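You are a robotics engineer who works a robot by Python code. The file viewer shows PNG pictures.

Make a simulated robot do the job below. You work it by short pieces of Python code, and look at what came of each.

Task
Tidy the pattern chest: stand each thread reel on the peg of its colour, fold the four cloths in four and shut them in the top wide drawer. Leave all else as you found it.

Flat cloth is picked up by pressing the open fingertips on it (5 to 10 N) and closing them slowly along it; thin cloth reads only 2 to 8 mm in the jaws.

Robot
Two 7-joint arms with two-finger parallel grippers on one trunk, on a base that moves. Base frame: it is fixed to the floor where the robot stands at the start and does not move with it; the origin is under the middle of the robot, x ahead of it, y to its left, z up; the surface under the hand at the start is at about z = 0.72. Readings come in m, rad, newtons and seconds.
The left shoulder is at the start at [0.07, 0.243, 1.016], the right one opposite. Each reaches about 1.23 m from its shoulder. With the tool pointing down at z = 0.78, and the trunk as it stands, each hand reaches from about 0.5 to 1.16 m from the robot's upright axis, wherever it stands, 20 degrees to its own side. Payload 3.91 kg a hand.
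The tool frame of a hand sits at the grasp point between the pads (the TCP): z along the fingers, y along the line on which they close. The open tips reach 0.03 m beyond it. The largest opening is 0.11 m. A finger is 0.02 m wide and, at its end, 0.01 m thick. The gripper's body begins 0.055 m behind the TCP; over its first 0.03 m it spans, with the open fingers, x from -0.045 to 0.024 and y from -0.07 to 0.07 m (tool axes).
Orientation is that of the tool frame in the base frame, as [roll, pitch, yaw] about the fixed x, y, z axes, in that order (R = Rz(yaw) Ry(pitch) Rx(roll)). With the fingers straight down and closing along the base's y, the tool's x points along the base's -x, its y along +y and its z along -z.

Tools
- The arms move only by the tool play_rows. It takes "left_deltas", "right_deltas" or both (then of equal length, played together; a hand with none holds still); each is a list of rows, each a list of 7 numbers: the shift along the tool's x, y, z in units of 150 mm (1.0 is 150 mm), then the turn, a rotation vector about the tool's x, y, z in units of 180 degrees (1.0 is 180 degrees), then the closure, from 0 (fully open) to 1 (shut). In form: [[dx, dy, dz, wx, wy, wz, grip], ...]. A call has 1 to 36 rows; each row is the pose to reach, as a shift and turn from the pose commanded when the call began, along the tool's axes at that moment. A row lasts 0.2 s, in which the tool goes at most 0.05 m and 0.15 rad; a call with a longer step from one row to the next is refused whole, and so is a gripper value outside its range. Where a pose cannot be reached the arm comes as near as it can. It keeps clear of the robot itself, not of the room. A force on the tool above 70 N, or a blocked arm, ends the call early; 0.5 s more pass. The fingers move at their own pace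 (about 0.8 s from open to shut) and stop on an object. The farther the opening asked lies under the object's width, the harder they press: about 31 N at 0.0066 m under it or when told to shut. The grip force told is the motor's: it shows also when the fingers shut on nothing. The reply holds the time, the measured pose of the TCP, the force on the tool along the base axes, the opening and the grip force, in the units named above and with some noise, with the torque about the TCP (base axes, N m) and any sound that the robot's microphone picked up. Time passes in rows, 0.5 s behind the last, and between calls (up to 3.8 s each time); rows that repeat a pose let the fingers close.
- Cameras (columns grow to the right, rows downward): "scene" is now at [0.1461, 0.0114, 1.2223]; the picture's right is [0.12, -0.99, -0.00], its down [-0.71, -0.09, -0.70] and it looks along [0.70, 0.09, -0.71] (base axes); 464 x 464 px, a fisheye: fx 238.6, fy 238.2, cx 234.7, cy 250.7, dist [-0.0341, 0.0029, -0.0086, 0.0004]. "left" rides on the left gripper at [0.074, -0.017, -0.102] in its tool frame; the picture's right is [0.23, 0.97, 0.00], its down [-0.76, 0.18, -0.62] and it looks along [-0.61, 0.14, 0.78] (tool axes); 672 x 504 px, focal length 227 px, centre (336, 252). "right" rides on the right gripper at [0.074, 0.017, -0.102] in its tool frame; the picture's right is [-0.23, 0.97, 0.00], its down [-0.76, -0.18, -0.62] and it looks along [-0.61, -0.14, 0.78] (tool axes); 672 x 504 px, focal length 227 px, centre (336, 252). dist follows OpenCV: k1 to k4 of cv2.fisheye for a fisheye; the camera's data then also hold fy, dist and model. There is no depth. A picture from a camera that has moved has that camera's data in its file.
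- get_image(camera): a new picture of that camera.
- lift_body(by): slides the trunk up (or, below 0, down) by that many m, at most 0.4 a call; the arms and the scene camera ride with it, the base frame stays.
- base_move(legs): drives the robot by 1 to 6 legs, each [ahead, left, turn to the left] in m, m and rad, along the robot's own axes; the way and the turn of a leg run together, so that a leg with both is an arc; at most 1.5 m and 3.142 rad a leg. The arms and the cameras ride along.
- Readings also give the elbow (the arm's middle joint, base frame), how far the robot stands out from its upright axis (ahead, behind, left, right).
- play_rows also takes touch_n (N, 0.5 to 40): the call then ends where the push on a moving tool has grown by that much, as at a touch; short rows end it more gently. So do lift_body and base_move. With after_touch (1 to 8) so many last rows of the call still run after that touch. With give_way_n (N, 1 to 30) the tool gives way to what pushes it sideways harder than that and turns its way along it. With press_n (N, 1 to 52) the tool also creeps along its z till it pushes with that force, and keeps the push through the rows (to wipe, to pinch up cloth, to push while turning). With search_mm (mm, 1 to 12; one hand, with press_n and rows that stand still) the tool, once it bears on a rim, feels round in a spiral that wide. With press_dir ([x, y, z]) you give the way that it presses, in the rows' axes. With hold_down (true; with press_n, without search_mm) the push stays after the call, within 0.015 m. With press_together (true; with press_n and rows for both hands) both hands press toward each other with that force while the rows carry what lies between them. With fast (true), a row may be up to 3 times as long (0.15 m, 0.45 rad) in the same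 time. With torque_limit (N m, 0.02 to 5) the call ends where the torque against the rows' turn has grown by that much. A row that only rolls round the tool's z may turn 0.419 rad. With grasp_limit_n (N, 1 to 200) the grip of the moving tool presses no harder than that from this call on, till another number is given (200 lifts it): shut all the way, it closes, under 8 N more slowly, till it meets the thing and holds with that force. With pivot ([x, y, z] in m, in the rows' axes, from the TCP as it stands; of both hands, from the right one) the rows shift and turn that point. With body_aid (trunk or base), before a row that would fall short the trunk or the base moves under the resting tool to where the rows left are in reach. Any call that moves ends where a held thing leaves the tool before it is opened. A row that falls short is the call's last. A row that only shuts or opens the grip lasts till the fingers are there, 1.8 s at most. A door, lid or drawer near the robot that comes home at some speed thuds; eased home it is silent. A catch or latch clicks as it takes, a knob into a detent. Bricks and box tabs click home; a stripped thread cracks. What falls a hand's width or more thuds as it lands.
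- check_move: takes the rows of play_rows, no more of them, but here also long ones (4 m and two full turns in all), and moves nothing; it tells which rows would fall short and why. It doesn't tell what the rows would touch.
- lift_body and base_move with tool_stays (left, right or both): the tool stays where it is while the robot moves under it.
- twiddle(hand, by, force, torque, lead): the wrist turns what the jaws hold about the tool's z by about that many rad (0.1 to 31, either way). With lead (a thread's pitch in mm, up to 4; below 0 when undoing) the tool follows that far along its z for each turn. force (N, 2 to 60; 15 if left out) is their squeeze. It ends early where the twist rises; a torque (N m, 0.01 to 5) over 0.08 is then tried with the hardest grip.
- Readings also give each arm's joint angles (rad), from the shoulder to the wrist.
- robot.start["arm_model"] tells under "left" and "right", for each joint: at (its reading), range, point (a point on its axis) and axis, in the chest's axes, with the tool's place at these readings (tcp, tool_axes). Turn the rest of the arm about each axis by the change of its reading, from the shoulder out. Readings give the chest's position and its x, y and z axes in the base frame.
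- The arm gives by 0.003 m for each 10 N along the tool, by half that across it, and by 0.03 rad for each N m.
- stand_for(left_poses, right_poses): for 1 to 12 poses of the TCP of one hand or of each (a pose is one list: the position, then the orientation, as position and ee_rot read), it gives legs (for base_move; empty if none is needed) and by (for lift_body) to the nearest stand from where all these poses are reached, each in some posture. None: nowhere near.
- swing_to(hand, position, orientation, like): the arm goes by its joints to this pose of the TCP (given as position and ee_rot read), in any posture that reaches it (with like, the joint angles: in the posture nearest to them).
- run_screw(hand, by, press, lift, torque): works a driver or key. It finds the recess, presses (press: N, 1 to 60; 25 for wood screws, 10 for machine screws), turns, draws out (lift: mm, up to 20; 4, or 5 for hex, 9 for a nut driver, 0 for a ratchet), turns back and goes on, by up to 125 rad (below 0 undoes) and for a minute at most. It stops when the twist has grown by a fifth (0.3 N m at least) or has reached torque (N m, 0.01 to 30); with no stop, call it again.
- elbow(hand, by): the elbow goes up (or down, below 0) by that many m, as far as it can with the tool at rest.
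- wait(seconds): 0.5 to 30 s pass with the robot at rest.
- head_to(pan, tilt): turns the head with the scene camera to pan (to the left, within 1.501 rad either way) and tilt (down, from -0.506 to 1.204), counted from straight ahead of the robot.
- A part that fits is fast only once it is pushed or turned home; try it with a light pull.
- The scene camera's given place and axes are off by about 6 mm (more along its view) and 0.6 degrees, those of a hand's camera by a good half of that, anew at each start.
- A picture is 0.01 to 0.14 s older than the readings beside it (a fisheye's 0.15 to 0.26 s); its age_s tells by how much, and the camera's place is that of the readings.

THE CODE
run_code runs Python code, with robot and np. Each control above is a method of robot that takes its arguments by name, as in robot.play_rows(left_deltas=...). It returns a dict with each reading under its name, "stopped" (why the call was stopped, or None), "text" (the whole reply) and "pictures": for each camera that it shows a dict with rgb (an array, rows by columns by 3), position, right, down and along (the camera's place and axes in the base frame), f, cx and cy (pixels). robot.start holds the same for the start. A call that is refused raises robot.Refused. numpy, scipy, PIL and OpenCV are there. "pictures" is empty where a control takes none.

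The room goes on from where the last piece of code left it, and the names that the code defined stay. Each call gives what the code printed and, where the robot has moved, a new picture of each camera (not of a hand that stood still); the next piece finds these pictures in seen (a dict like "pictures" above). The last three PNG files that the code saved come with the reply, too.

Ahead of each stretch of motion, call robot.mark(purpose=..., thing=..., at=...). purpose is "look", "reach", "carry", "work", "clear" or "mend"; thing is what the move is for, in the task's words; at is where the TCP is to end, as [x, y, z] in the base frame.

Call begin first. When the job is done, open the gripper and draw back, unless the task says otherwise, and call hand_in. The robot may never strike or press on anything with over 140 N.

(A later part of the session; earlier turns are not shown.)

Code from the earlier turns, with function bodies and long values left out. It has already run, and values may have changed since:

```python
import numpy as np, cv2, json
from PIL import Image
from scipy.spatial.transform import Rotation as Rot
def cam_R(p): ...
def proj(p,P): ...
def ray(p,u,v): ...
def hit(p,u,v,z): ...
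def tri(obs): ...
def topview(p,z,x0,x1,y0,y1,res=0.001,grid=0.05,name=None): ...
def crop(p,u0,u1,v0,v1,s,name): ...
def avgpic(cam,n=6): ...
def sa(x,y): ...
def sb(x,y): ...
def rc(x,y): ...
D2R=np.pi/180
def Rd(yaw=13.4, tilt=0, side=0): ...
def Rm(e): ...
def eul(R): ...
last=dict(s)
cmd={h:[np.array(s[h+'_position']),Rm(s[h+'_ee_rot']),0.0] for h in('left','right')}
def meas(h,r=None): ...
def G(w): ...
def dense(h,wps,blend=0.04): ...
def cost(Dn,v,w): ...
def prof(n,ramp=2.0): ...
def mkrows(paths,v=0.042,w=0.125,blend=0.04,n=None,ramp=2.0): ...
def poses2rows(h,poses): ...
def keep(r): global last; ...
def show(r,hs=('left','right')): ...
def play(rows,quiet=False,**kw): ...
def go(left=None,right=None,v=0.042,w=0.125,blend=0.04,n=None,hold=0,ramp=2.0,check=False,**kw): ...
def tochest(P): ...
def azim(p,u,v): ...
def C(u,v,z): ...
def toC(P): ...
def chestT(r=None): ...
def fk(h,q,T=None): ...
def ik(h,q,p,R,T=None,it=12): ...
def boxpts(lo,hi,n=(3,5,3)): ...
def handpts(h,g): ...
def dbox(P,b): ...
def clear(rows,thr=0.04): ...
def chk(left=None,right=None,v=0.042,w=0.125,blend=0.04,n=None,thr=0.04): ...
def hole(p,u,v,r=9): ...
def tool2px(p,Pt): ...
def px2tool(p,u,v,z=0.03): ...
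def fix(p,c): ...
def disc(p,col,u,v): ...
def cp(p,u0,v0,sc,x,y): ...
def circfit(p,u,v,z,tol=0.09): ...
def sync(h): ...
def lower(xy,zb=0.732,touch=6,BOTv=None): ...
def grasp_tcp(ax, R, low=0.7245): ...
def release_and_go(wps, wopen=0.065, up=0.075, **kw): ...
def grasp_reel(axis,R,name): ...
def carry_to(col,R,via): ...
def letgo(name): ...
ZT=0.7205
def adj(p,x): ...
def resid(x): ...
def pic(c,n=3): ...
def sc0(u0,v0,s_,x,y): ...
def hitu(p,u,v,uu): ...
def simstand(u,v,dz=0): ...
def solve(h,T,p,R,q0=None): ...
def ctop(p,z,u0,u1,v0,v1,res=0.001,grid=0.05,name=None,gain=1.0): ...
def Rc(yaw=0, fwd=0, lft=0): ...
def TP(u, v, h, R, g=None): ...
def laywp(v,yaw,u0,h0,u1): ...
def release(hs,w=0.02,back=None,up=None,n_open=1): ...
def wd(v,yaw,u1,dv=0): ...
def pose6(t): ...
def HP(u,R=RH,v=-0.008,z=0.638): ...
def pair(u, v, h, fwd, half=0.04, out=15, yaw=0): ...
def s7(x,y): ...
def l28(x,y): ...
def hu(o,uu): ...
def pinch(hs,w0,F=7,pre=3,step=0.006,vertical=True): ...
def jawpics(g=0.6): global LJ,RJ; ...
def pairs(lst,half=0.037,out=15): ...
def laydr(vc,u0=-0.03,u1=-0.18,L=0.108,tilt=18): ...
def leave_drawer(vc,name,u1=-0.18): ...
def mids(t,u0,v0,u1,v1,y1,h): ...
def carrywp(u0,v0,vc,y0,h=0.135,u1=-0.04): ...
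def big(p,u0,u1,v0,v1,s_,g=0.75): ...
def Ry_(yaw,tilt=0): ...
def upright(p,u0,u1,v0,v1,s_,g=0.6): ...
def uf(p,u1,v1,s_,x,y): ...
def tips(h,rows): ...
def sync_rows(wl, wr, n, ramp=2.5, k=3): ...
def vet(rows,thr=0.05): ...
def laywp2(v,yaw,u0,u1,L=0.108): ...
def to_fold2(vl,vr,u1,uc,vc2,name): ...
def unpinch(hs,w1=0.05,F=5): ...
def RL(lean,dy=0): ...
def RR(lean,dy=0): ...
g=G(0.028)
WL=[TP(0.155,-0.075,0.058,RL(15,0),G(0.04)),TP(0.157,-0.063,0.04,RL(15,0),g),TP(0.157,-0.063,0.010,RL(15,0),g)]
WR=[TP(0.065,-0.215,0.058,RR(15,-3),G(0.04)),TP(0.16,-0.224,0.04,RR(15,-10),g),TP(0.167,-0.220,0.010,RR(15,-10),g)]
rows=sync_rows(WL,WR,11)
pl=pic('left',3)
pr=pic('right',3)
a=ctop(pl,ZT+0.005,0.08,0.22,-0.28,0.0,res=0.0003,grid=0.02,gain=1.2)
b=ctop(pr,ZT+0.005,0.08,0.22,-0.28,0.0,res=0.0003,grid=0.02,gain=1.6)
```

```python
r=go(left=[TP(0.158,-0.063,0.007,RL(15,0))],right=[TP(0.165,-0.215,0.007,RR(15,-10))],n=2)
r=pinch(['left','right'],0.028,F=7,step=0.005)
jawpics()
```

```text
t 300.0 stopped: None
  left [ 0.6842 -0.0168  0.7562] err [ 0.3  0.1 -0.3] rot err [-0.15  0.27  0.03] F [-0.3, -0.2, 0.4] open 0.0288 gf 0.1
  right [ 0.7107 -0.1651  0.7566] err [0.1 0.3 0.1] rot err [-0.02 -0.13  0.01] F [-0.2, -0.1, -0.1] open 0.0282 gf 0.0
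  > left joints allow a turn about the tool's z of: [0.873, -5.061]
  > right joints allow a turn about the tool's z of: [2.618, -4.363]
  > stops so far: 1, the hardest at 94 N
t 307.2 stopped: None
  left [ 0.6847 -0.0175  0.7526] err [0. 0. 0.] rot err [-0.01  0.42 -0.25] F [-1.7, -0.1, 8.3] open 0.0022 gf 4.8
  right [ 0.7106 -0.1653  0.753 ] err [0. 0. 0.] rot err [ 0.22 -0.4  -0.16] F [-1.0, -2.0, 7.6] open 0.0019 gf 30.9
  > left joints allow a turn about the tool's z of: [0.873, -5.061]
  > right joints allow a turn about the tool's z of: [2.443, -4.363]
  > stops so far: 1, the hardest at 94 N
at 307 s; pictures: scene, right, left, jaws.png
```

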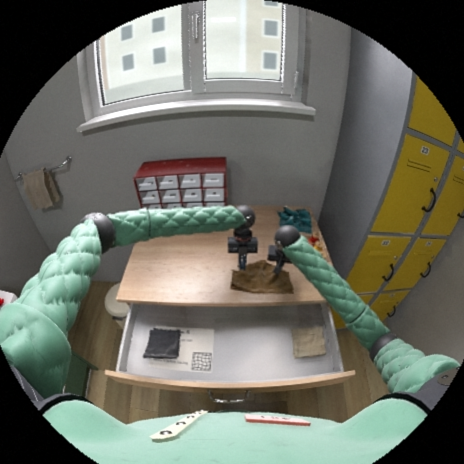

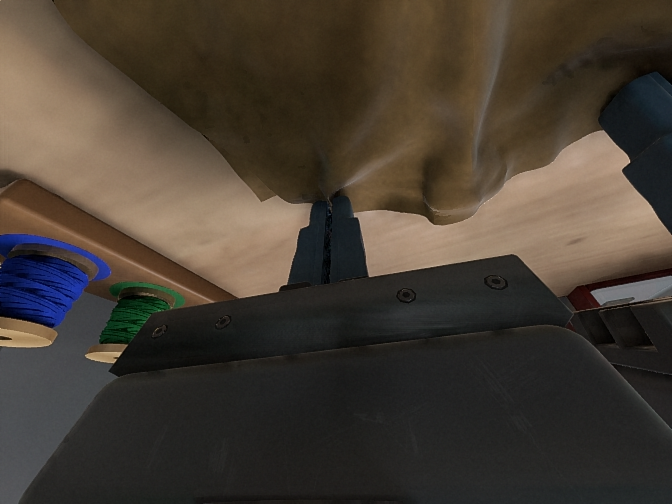

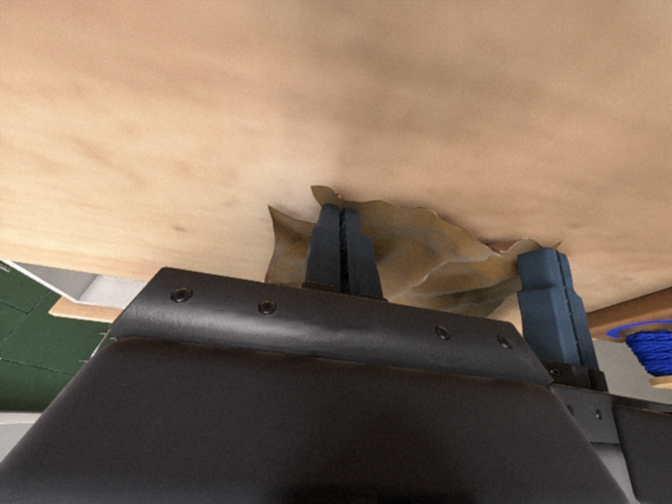

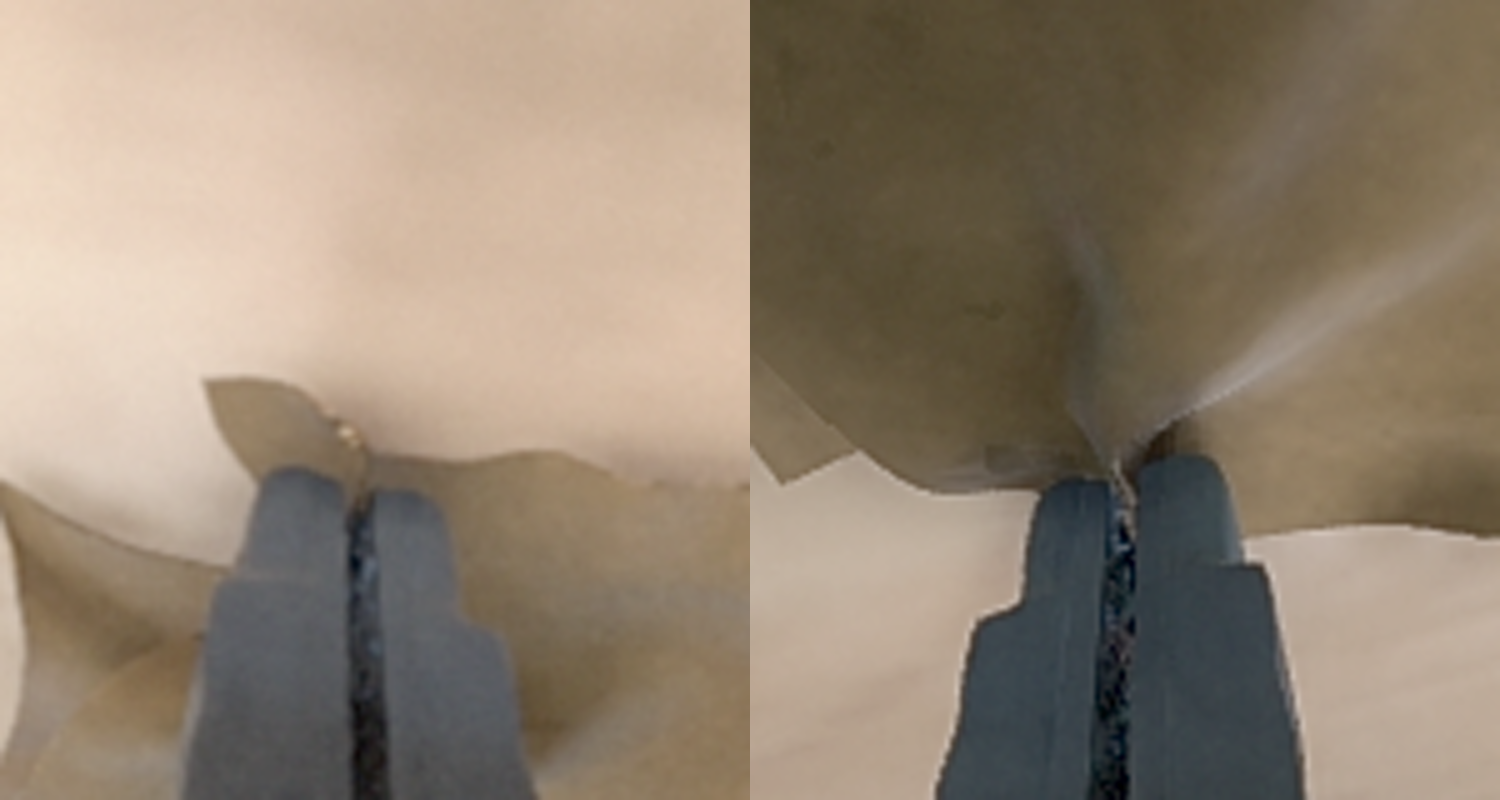

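```python
for h in('left','right'): sync(h)
WL=[TP(0.145,-0.057,0.06,RL(13)),TP(0.08,-0.052,0.16,RL(8)),TP(0.045,-0.052,0.262,RL(4))]
WR=[TP(0.152,-0.221,0.06,RR(13,-7)),TP(0.088,-0.228,0.16,RR(8,-3)),TP(0.055,-0.228,0.262,RR(4,0))]
rows=sync_rows(WL,WR,15); vet(rows,0.02)
robot.mark(purpose="mend",thing="brown cloth",at=WL[-1][0].round(4).tolist())
r=play(rows)
ps=pic('scene',3); Image.fromarray(ps['rgb'][170:330,190:350]).resize((800,800),Image.BICUBIC).save('s.png')
```

```text
every row is in reach
   left end q [ 1.5   0.49 -1.6   1.94  1.56 -1.54 -1.69] elbow [0.372 0.425 1.226]
   right end q [ 0.8   0.73 -0.75  2.12  1.12 -2.01  1.04] elbow [ 0.447 -0.632  0.987]
  close: {('left', 'fing', 'chest'): (0.005, 0), ('right', 'fing', 'chest'): (0.005, 0), ('L-R', 'body', 'body'): (0.012, 0)}
  tip spacing [0.152 0.156 0.161 0.165 0.169 0.171 0.174 0.175 0.176 0.177 0.177 0.177
 0.177 0.176 0.176]
t 310.6 stopped: None
  left [ 0.5633 -0.033   1.0092] err [-2.6  0.7 -3.2] rot err [-0.37 -0.08  0.32] F [1.0, -3.7, 0.3] open 0.0022 gf 5.1
  right [ 0.6132 -0.2032  1.0096] err [ 0.9  0.3 -2.8] rot err [0.15 0.26 0.34] F [-1.0, 3.2, -0.5] open 0.0019 gf 30.8
  > left joints allow a turn about the tool's z of: [1.222, -4.712]
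  > right joints allow a turn about the tool's z of: [1.92, -4.189]
  > stops so far: 1, the hardest at 94 N
at 311 s; pictures: scene, right, left, s.png
```

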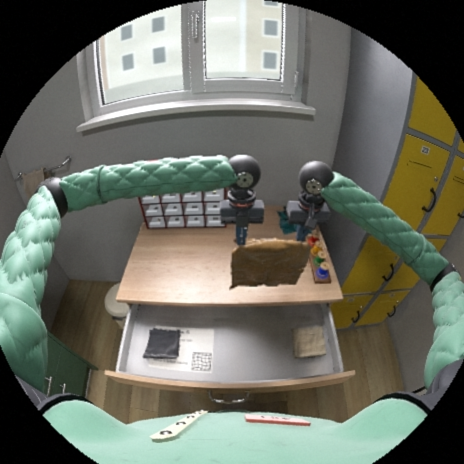

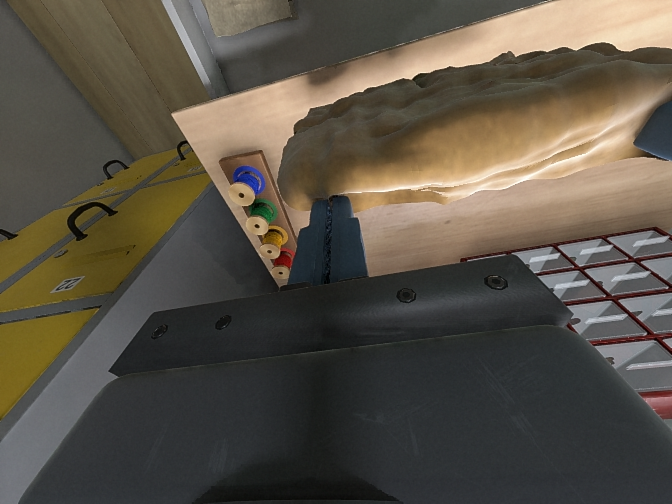

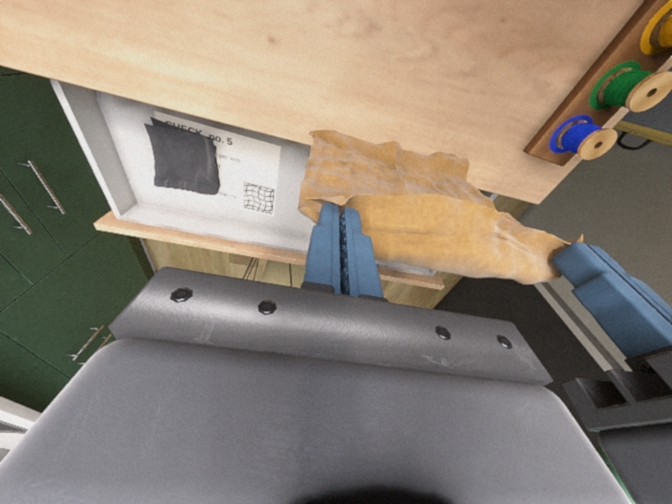

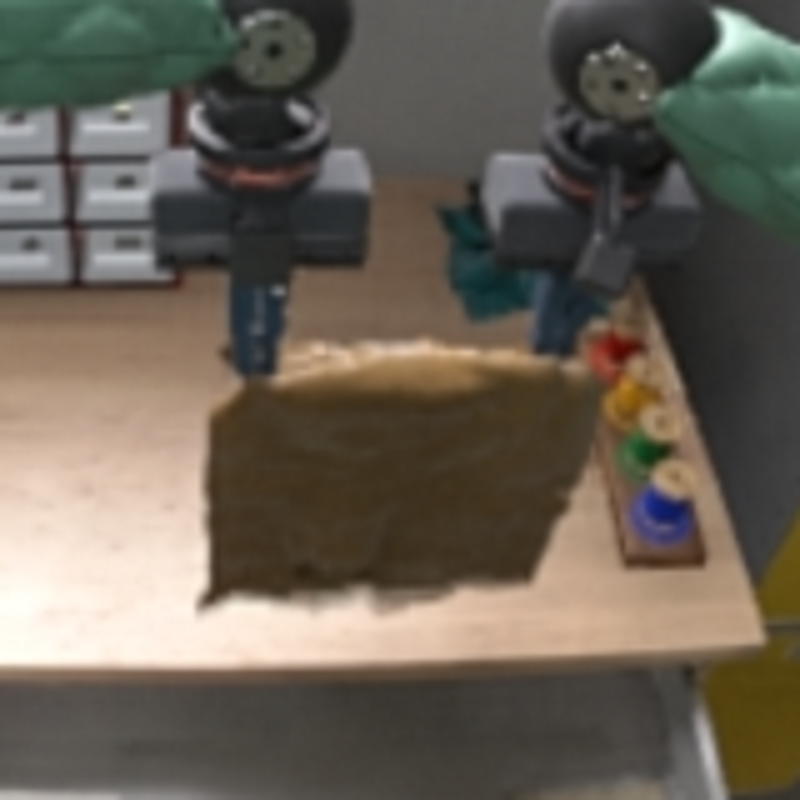

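```python
pl=pic('left',3); pr=pic('right',3)
Image.fromarray(np.vstack([cv2.resize(pl['rgb'][110:230,280:520],None,fx=4,fy=4,interpolation=cv2.INTER_CUBIC),cv2.resize(np.clip(pr['rgb'][30:150,270:510]*1.5,0,255).astype(np.uint8),None,fx=4,fy=4,interpolation=cv2.INTER_CUBIC)])).save('t.png')
```

```text
at 313 s; pictures: t.png
```

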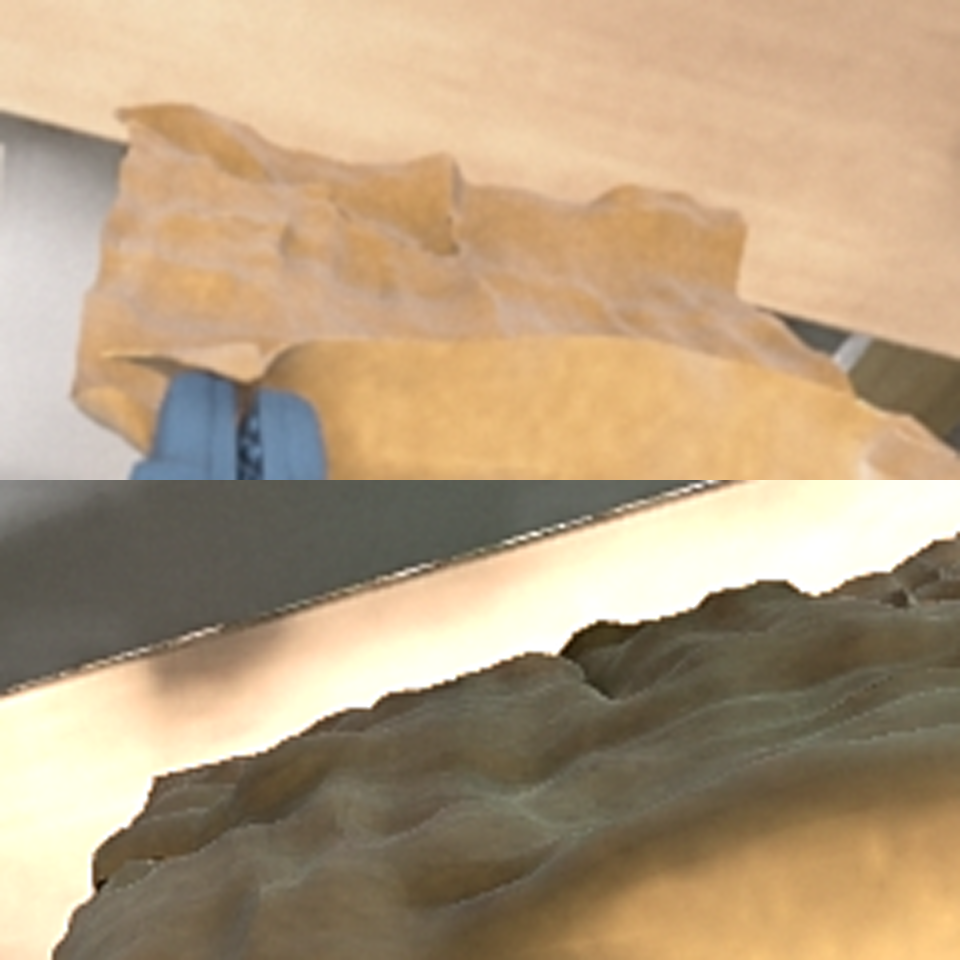

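```python
X,e=tri([(pl,280+118/4,110+110/4),(ps,190+198/5,170+608/5)]); print('left',toC(X).round(3),e)
X,e=tri([(pl,280+742/4,110+215/4),(ps,190+531/5,170+580/5),(pr,270+156/4,30+(777-480)/4)]); print('right',toC(X).round(3),e)
```

```text
left [ 0.021 -0.016  0.76 ] [[-0.3, -0.1], [0.1, -0.0]]
right [ 0.034 -0.254  0.76 ] [[-1.2, 3.8], [-0.9, 1.1], [-0.4, 7.6]]
at 313 s; pictures: none, as the robot has not moved
```

```python
path=[(0.078,0.215,0.1),(0.135,0.163,0.3),(0.22,0.08,0.65),(0.283,0.022,0.95),(0.300,0.009,1)]
WL=[TP(u-0.009,-0.054-0.009*t,h,RL(4-9*t)) for u,h,t in path]
WR=[TP(u+0.009,-0.227-0.009*t,h,RR(4+1*t)) for u,h,t in path]
rows=sync_rows(WL,WR,20); vet(rows,0.035)
```

```text
every row is in reach
   left end q [ 1.28  0.25 -1.71  1.19  1.3  -1.22 -2.12] elbow [0.418 0.308 1.103]
   right end q [ 0.95  0.53 -1.11  1.29  0.98 -1.46  0.65] elbow [ 0.504 -0.521  0.991]
  close: {('left', 'fing', 'chest'): (0.008, 19), ('right', 'fing', 'chest'): (0.008, 19), ('L-R', 'body', 'body'): (0.033, 6)}
  tip spacing [0.176 0.175 0.175 0.174 0.174 0.174 0.174 0.174 0.174 0.174 0.174 0.174
 0.174 0.174 0.174 0.174 0.174 0.174 0.174 0.174]
at 313 s; pictures: scene
```

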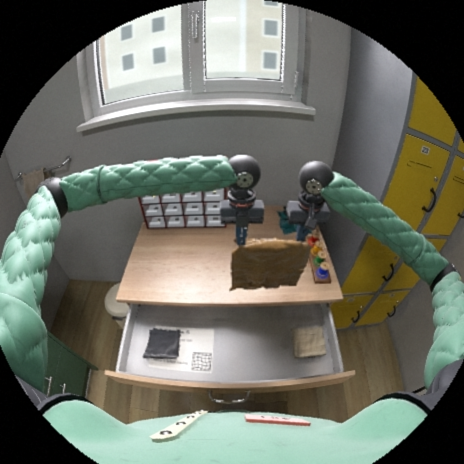

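```python
robot.mark(purpose="mend",thing="brown cloth",at=WL[-1][0].round(4).tolist())
r=play(rows)
ps=pic('scene',4); pr=pic('right',2)
a=ctop(ps,ZT+0.003,-0.02,0.38,-0.36,0.08,res=0.0007,gain=1.3); b=ctop(pr,ZT+0.003,-0.02,0.38,-0.36,0.08,res=0.0007,gain=1.3)
Image.fromarray(np.hstack([a,b])).save('t.png')
```

```text
t 317.2 stopped: None
  left [0.8022 0.0118 0.7571] err [-0.9  0.3 -2.3] rot err [-0.18 -0.14  0.1 ] F [0.1, -1.1, 0.5] open 0.0022 gf 5.2
  right [ 0.8607 -0.1522  0.7551] err [-0.   0.4 -4.3] rot err [-0.27  0.25  0.2 ] F [-0.7, 0.5, 0.2] open 0.0019 gf 30.6
  > left joints allow a turn about the tool's z of: [0.873, -5.76]
  > right joints allow a turn about the tool's z of: [3.142, -3.665]
  > stops so far: 1, the hardest at 94 N
at 317 s; pictures: scene, right, left, t.png
```

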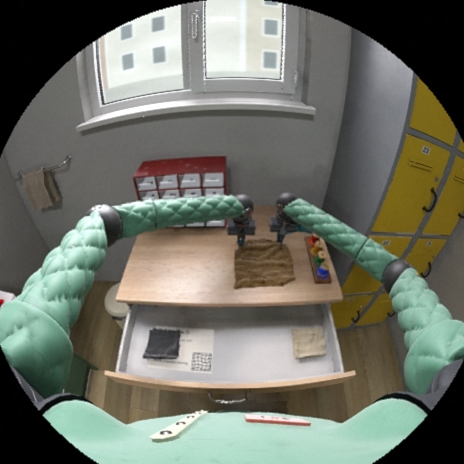

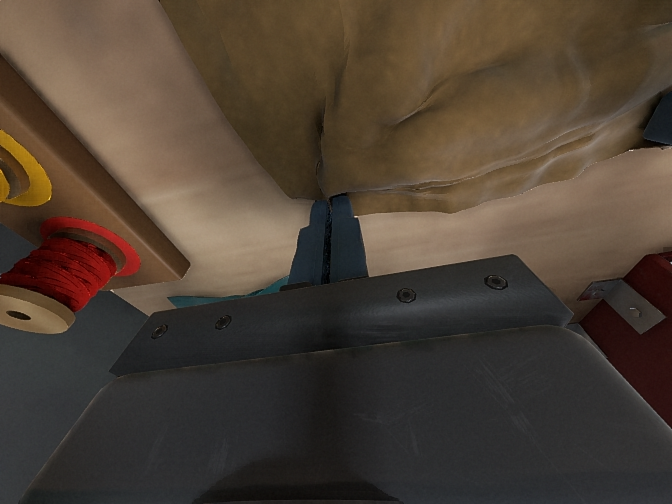

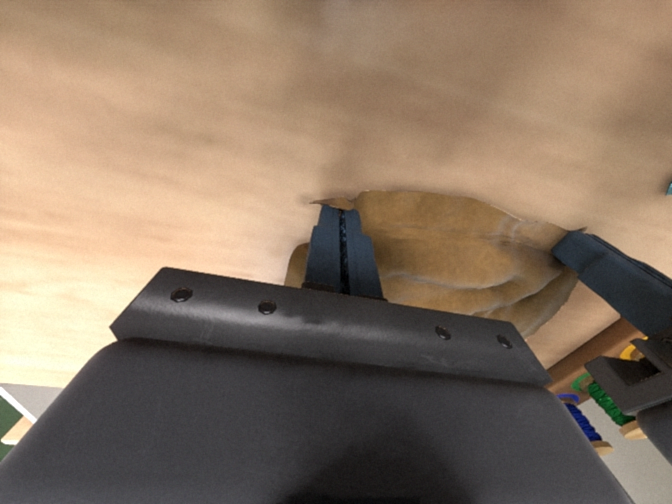

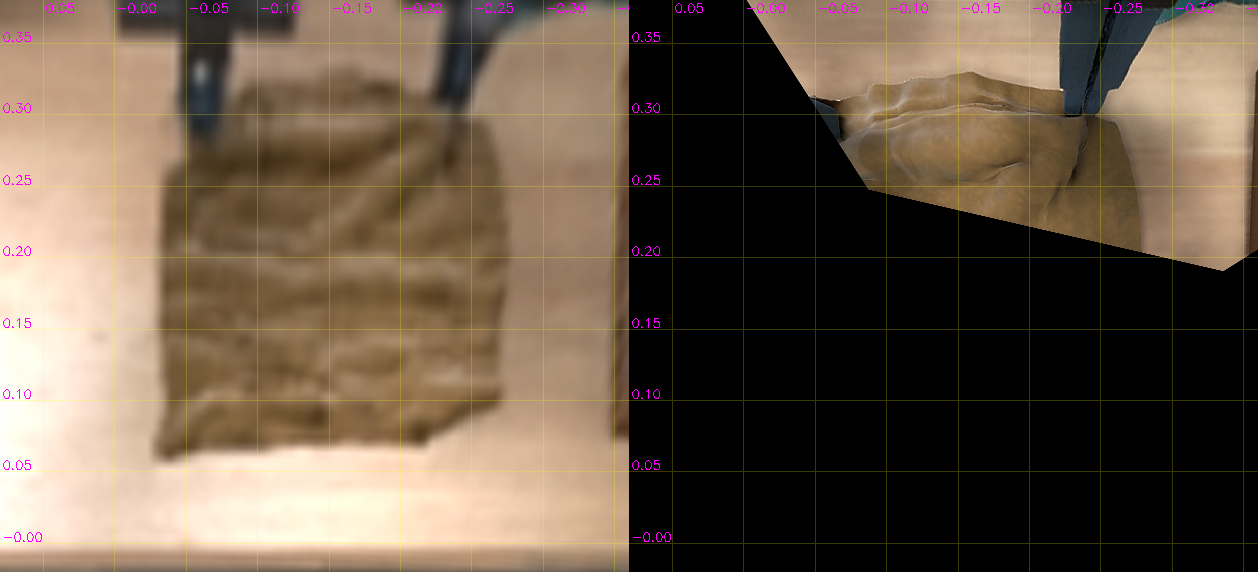

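```python
robot.mark(purpose="reach",thing="brown cloth",at=TP(0.195,-0.067,0.009,Rc(-90))[0].round(4).tolist())
release(['left','right'],0.022)
WL=[TP(0.289,-0.061,0.04,RL(-5),G(0.026)),TP(0.24,-0.05,0.075,Rc(-135,2),G(0.04)),TP(0.195,-0.067,0.06,Rc(-90),G(0.05))]
WR=[TP(0.307,-0.238,0.04,RR(5),G(0.026)),TP(0.25,-0.25,0.075,Rc(45,2),G(0.04)),TP(0.195,-0.242,0.06,Rc(90),G(0.05))]
rows=sync_rows(WL,WR,16); vet(rows,0.035)
print(max(np.linalg.norm(np.diff(np.vstack([np.zeros(7),q]),axis=0)[:,3:6],axis=1).max()*np.pi for q in rows.values()))
```

```text
every row is in reach
   left end q [ 1.24  0.35 -1.58  1.49  1.26 -1.42 -0.41] elbow [0.39  0.358 1.089]
   right end q [ 1.04  0.73 -1.3   1.64  1.17 -1.5  -0.7 ] elbow [ 0.5   -0.613  1.051]
  close: {('left', 'fing', 'chest'): (0.014, 0), ('right', 'fing', 'chest'): (0.012, 0), ('L-R', 'body', 'body'): (0.032, 7)}
  tip spacing [0.175 0.177 0.181 0.185 0.19  0.194 0.197 0.2   0.2   0.199 0.196 0.192
 0.187 0.18  0.176 0.175]
0.1648487988611993
at 318 s; pictures: scene, right, left
```

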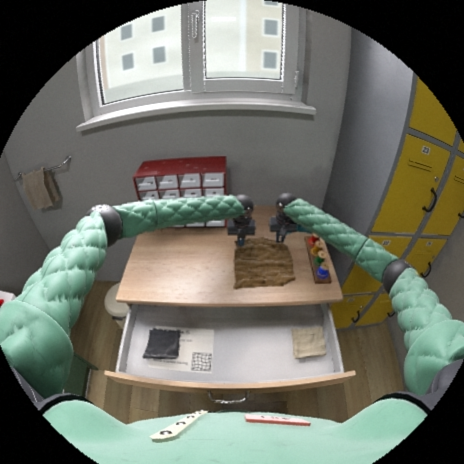

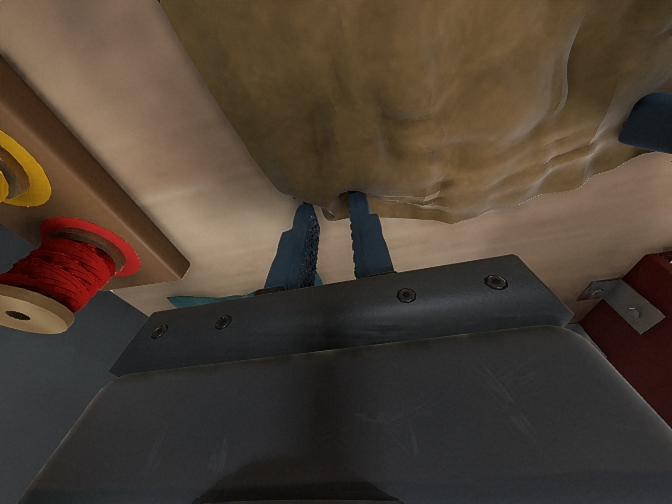

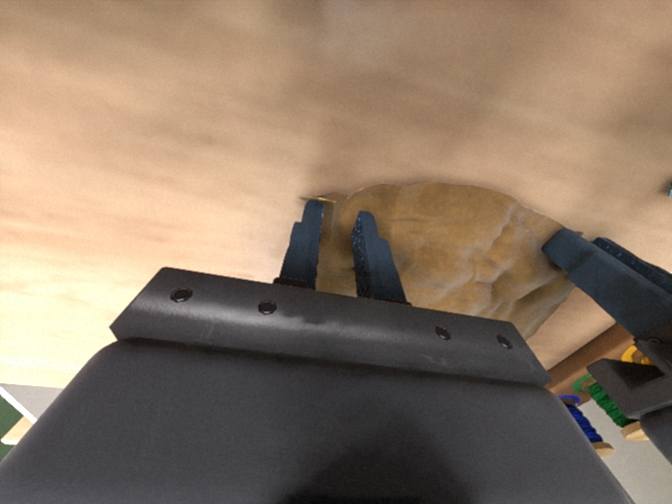

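```python
rows=sync_rows(WL,WR,19)
r=play(rows)
pl=pic('left',3); pr=pic('right',3); ps=pic('scene',4)
a=ctop(pl,ZT+0.003,0.02,0.36,-0.32,0.02,res=0.0006,gain=1.2); b=ctop(pr,ZT+0.003,0.02,0.36,-0.32,0.02,res=0.0006,gain=1.4)
Image.fromarray(np.hstack([a,b])).save('t.png')
```

```text
t 322.0 stopped: None
  left [ 0.7135 -0.014   0.8098] err [ 0.3 -0.  -0.7] rot err [-0.04 -0.34  0.02] F [0.0, -0.1, 0.4] open 0.0493 gf 0.1
  right [ 0.7544 -0.1841  0.8106] err [0.6 0.1 0.1] rot err [ 0.44 -0.11  0.22] F [0.2, -0.6, -0.5] open 0.0499 gf 0.2
  > left joints allow a turn about the tool's z of: [2.618, -4.014]
  > right joints allow a turn about the tool's z of: [4.189, -2.269]
  > stops so far: 1, the hardest at 94 N
at 322 s; pictures: scene, right, left, t.png
```

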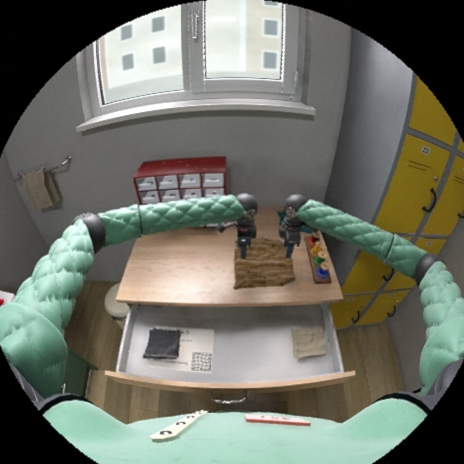

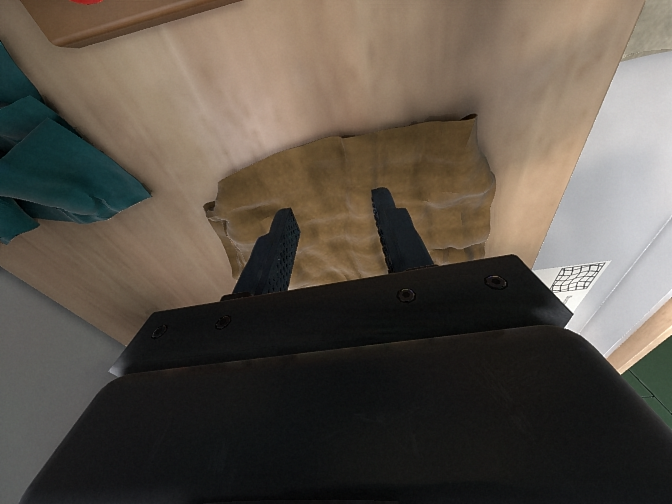

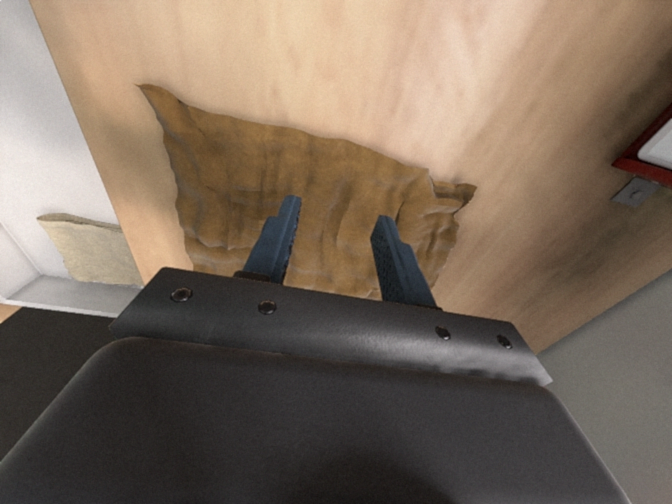

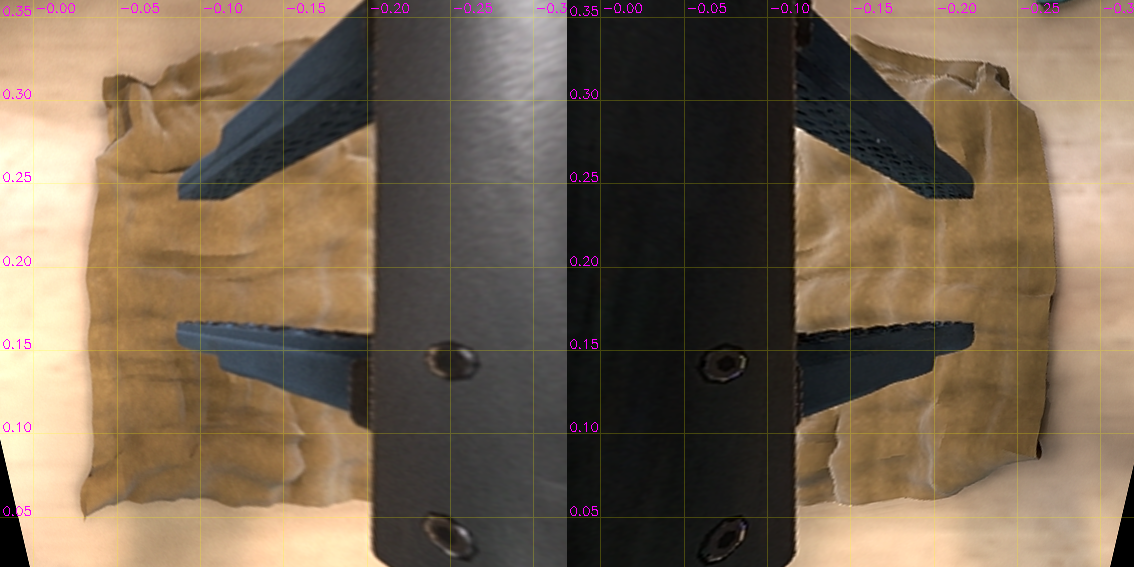

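```python
for h in('left','right'): sync(h)
r=go(left=[TP(0.194,-0.067,0.008,Rc(-90))],right=[TP(0.196,-0.238,0.008,Rc(90))],v=0.02)
robot.mark(purpose="work",thing="brown cloth",at=TP(0.194,-0.067,0.002,Rc(-90))[0].round(4).tolist())
r=pinch(['left','right'],0.05)
pl=pic('left',2); pr=pic('right',2); ps=pic('scene',4)
ctop(ps,ZT+0.003,0.0,0.38,-0.36,0.04,res=0.0006,gain=1.3,name='t.png')
jawpics()
```

```text
t 323.3 stopped: None
  left [ 0.712  -0.014   0.7584] err [-0.2  0.2 -0.1] rot err [ 0.02 -0.09  0.02] F [0.1, 0.0, 0.6] open 0.0493 gf 0.3
  right [ 0.753  -0.1809  0.7586] err [-0.8 -0.8  0.1] rot err [-0.09 -0.12  0.11] F [-0.3, -0.6, -0.2] open 0.0499 gf 0.1
  > left joints allow a turn about the tool's z of: [2.618, -4.189]
  > right joints allow a turn about the tool's z of: [4.712, -2.269]
  > stops so far: 1, the hardest at 94 N
t 331.5 stopped: None
  left [ 0.7117 -0.0147  0.7512] err [0. 0. 0.] rot err [-0.12 -0.   -0.21] F [0.8, -1.8, 5.8] open 0.0022 gf 31.3
  right [ 0.7535 -0.18    0.7521] err [0. 0. 0.] rot err [ 0.11  0.05 -0.18] F [-0.5, 0.5, 5.9] open 0.0022 gf 31.3
  > left joints allow a turn about the tool's z of: [2.618, -4.189]
  > right joints allow a turn about the tool's z of: [4.712, -2.269]
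  > stops so far: 1, the hardest at 94 N
at 332 s; pictures: scene, right, left, t.png, jaws.png
```

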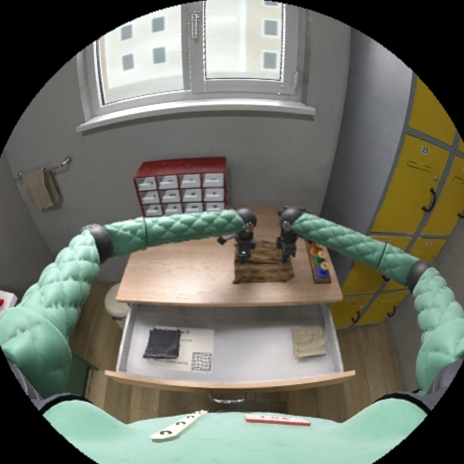

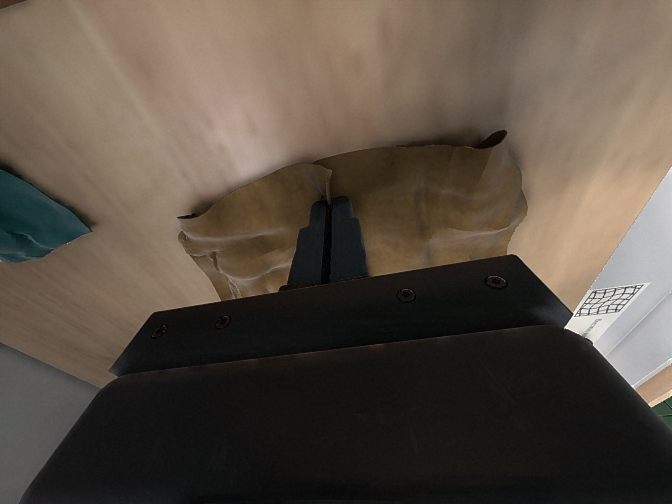

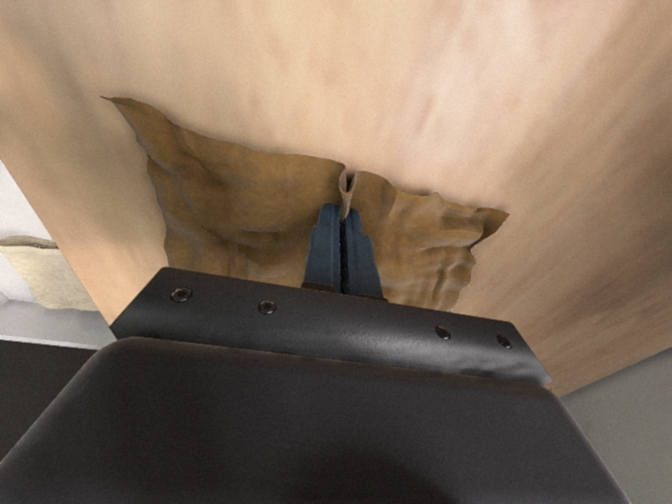

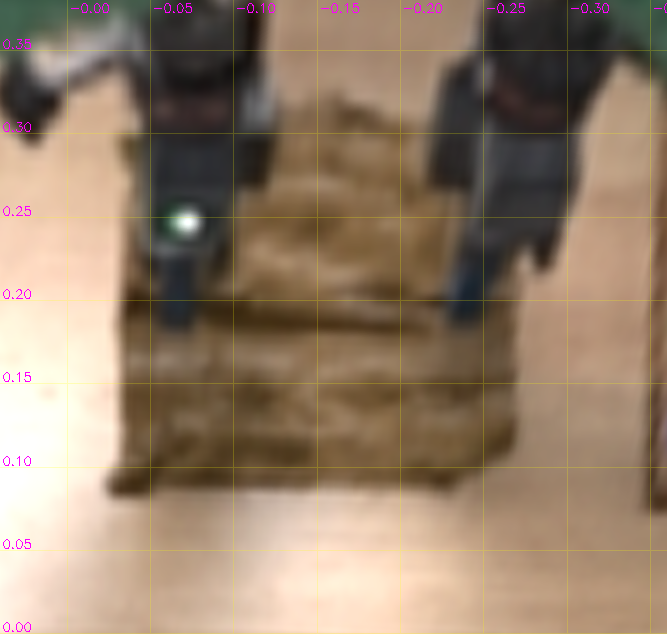

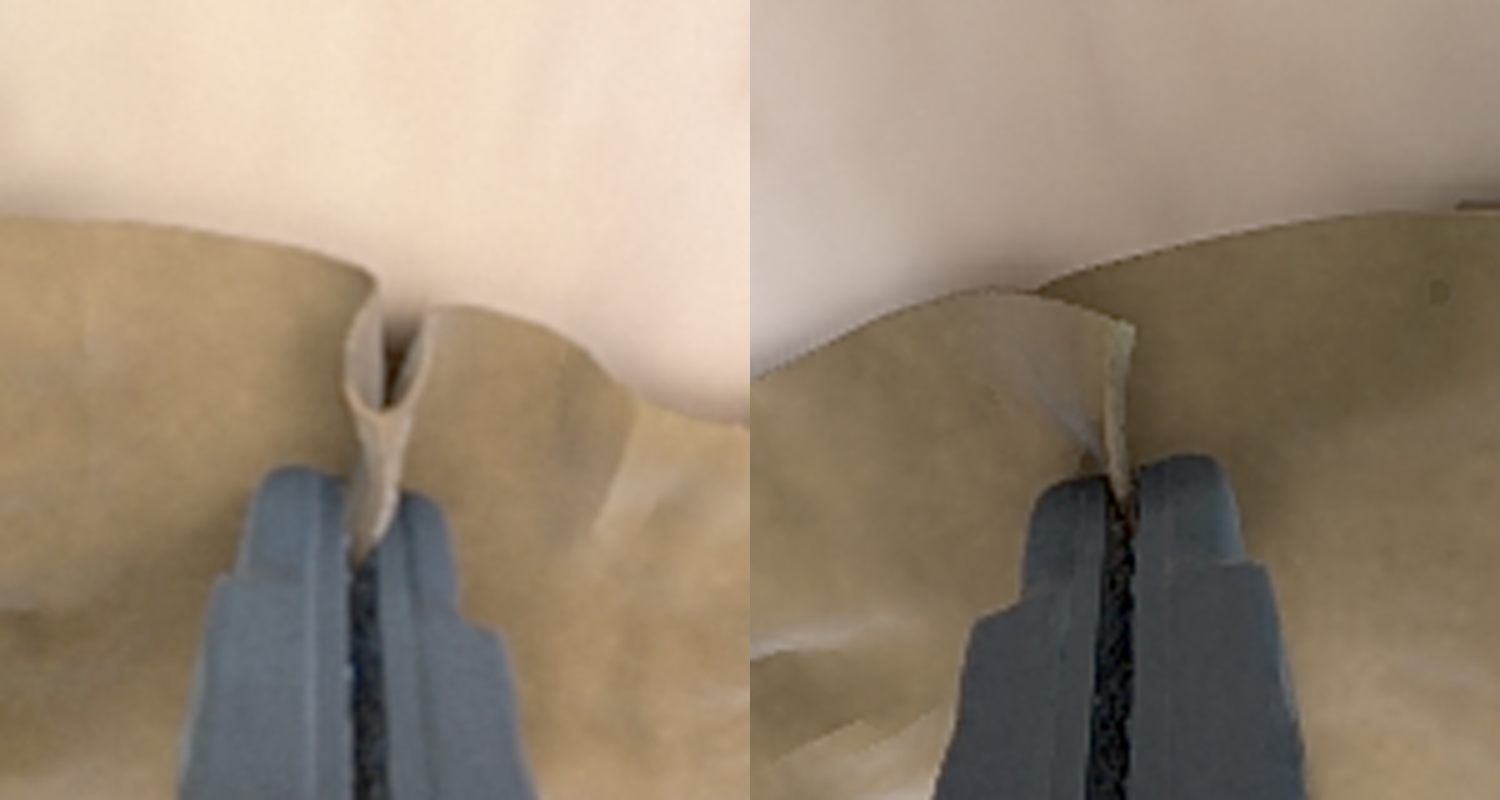

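```python
for h in('left','right'): sync(h)
WL=[TP(0.197,-0.066,0.06,Rc(-90)),TP(0.225,-0.062,0.135,Rc(-90))]
WR=[TP(0.199,-0.238,0.06,Rc(90)),TP(0.225,-0.236,0.135,Rc(90))]
rows=sync_rows(WL,WR,10); vet(rows,0.03)
robot.mark(purpose="work",thing="brown cloth",at=WL[-1][0].round(4).tolist())
r=play(rows)
pl=pic('left',2); pr=pic('right',2); ps=pic('scene',4)
Image.fromarray(np.hstack([big(pl,260,440,110,260,4),big(pr,240,420,100,250,4)])).save('t.png')
Image.fromarray(big(ps,215,325,200,290,8)).save('s.png')
```

```text
every row is in reach
   left end q [ 1.3   0.35 -1.54  1.46  1.33 -1.49 -0.45] elbow [0.398 0.359 1.127]
   right end q [ 1.11  0.7  -1.26  1.61  1.22 -1.59 -0.72] elbow [ 0.517 -0.596  1.078]
  close: {('left', 'fing', 'chest'): (0.004, 0), ('right', 'fing', 'chest'): (0.005, 0)}
  tip spacing [0.17  0.171 0.171 0.172 0.172 0.173 0.173 0.174 0.174 0.174]
t 334.0 stopped: None
  left [ 0.7421 -0.0018  0.8821] err [ 0.9  0.4 -3.4] rot err [-0.02  0.09 -0.1 ] F [0.5, -1.7, 0.3] open 0.0022 gf 30.9
  right [ 0.781  -0.1706  0.8818] err [-0.6  0.8 -3.7] rot err [-0.3   0.02  0.28] F [-0.7, 1.6, -0.3] open 0.0022 gf 30.9
  > left joints allow a turn about the tool's z of: [2.443, -3.84]
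  > right joints allow a turn about the tool's z of: [4.014, -2.269]
  > stops so far: 1, the hardest at 94 N
at 335 s; pictures: scene, right, left, t.png, s.png
```

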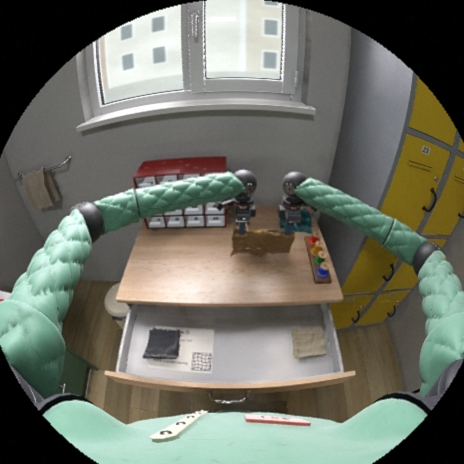

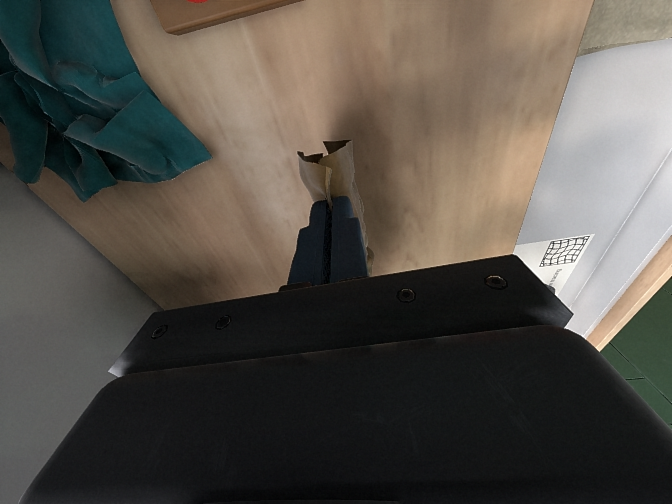

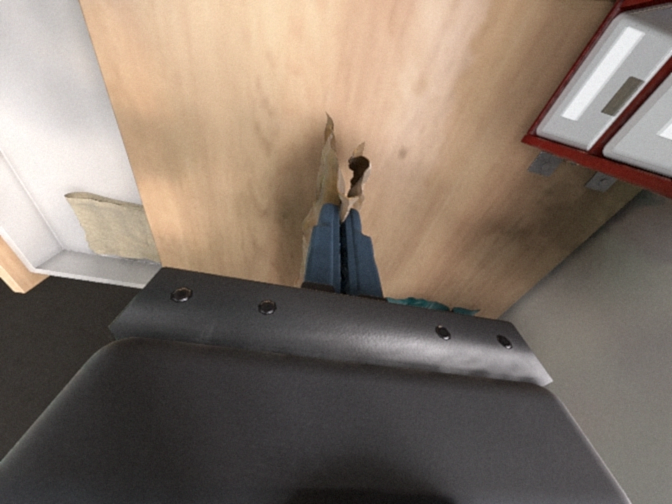

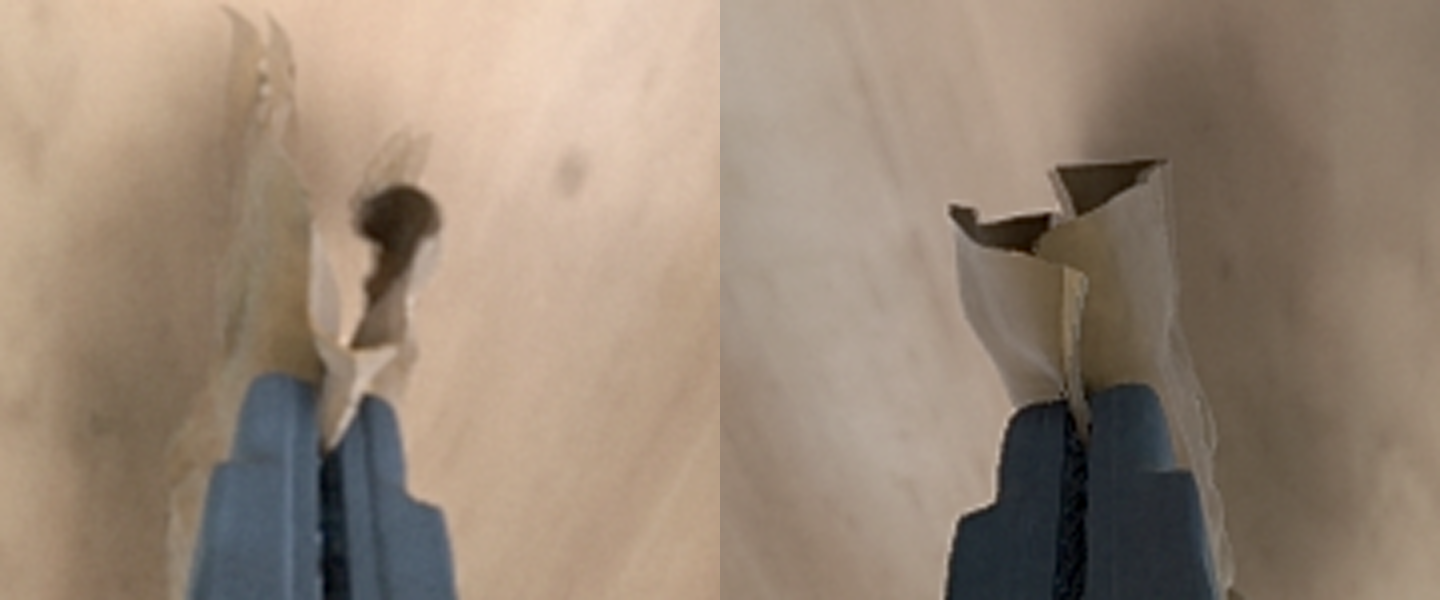

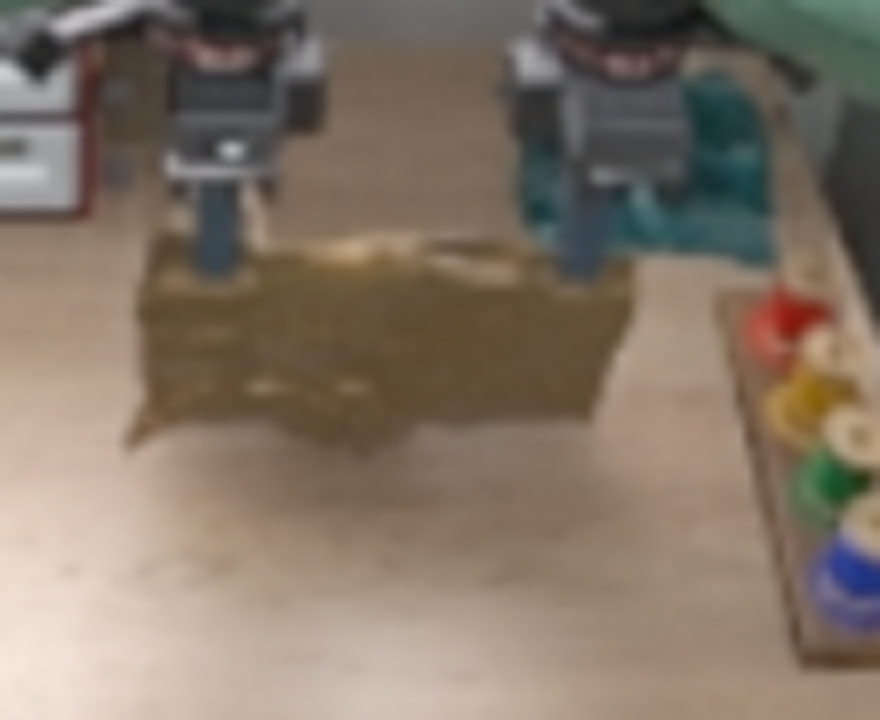

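```python
WL=laywp(-0.056,-90,0.228,0.120,0.08); WR=laywp(-0.229,90,0.228,0.120,0.08)
WL[-1]=TP(0.08,-0.056,0.013,Rc(-90,46)); WR[-1]=TP(0.08,-0.229,0.013,Rc(90,46))
rows=sync_rows(WL,WR,15); vet(rows,0.03)
```

```text
every row is in reach
   left end q [ 1.11  0.46 -1.83  1.95  0.18 -1.44  0.22] elbow [0.33  0.4   1.028]
   right end q [ 0.72  0.91 -1.38  2.1   0.07 -1.19 -0.14] elbow [ 0.388 -0.714  0.993]
  close: {('left', 'fing', 'chest'): (0.004, 14), ('right', 'fing', 'chest'): (0.004, 14)}
  tip spacing [0.174 0.173 0.173 0.173 0.173 0.173 0.173 0.173 0.173 0.173 0.173 0.173
 0.173 0.173 0.173]
at 335 s; pictures: scene
```

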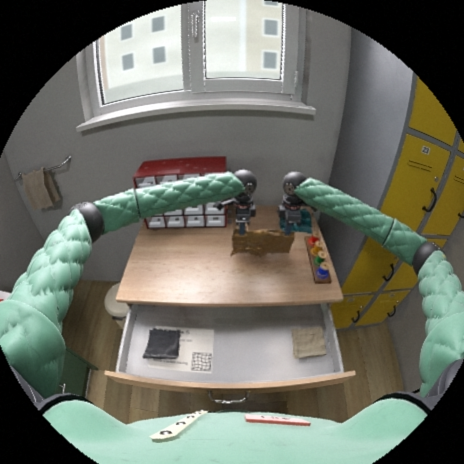

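```python
WL[-2]=TP(0.10,-0.056,0.021,Rc(-90,40)); WR[-2]=TP(0.10,-0.229,0.021,Rc(90,40))
WL[-1]=TP(0.08,-0.056,0.016,Rc(-90,45)); WR[-1]=TP(0.08,-0.229,0.016,Rc(90,45))
rows=sync_rows(WL,WR,15)
robot.mark(purpose="work",thing="brown cloth",at=WL[-1][0].round(4).tolist())
r=play(rows)
pl=pic('left',2); pr=pic('right',2); ps=pic('scene',4)
a=ctop(pl,ZT+0.004,0.02,0.26,-0.32,0.02,res=0.0006,gain=1.2); b=ctop(pr,ZT+0.004,0.02,0.26,-0.32,0.02,res=0.0006,gain=1.4); c=ctop(ps,ZT+0.004,0.02,0.26,-0.32,0.02,res=0.0006,gain=1.4)
Image.fromarray(np.vstack([np.hstack([a,b]),np.hstack([c,c*0])])).save('t.png')
```

```text
t 338.4 stopped: None
  left [ 0.5785 -0.0346  0.7551] err [ 0.3  0.3 -2.6] rot err [0.37 0.19 0.02] F [0.9, -0.2, 0.4] open 0.0022 gf 31.2
  right [ 0.6182 -0.2032  0.7547] err [-0.1 -0.1 -3. ] rot err [-0.41  0.01 -0.  ] F [-0.5, 0.2, -0.2] open 0.0022 gf 30.9
  > left joints allow a turn about the tool's z of: [3.84, -4.014]
  > right joints allow a turn about the tool's z of: [4.538, -3.665]
  > stops so far: 1, the hardest at 94 N
at 339 s; pictures: scene, right, left, t.png
```

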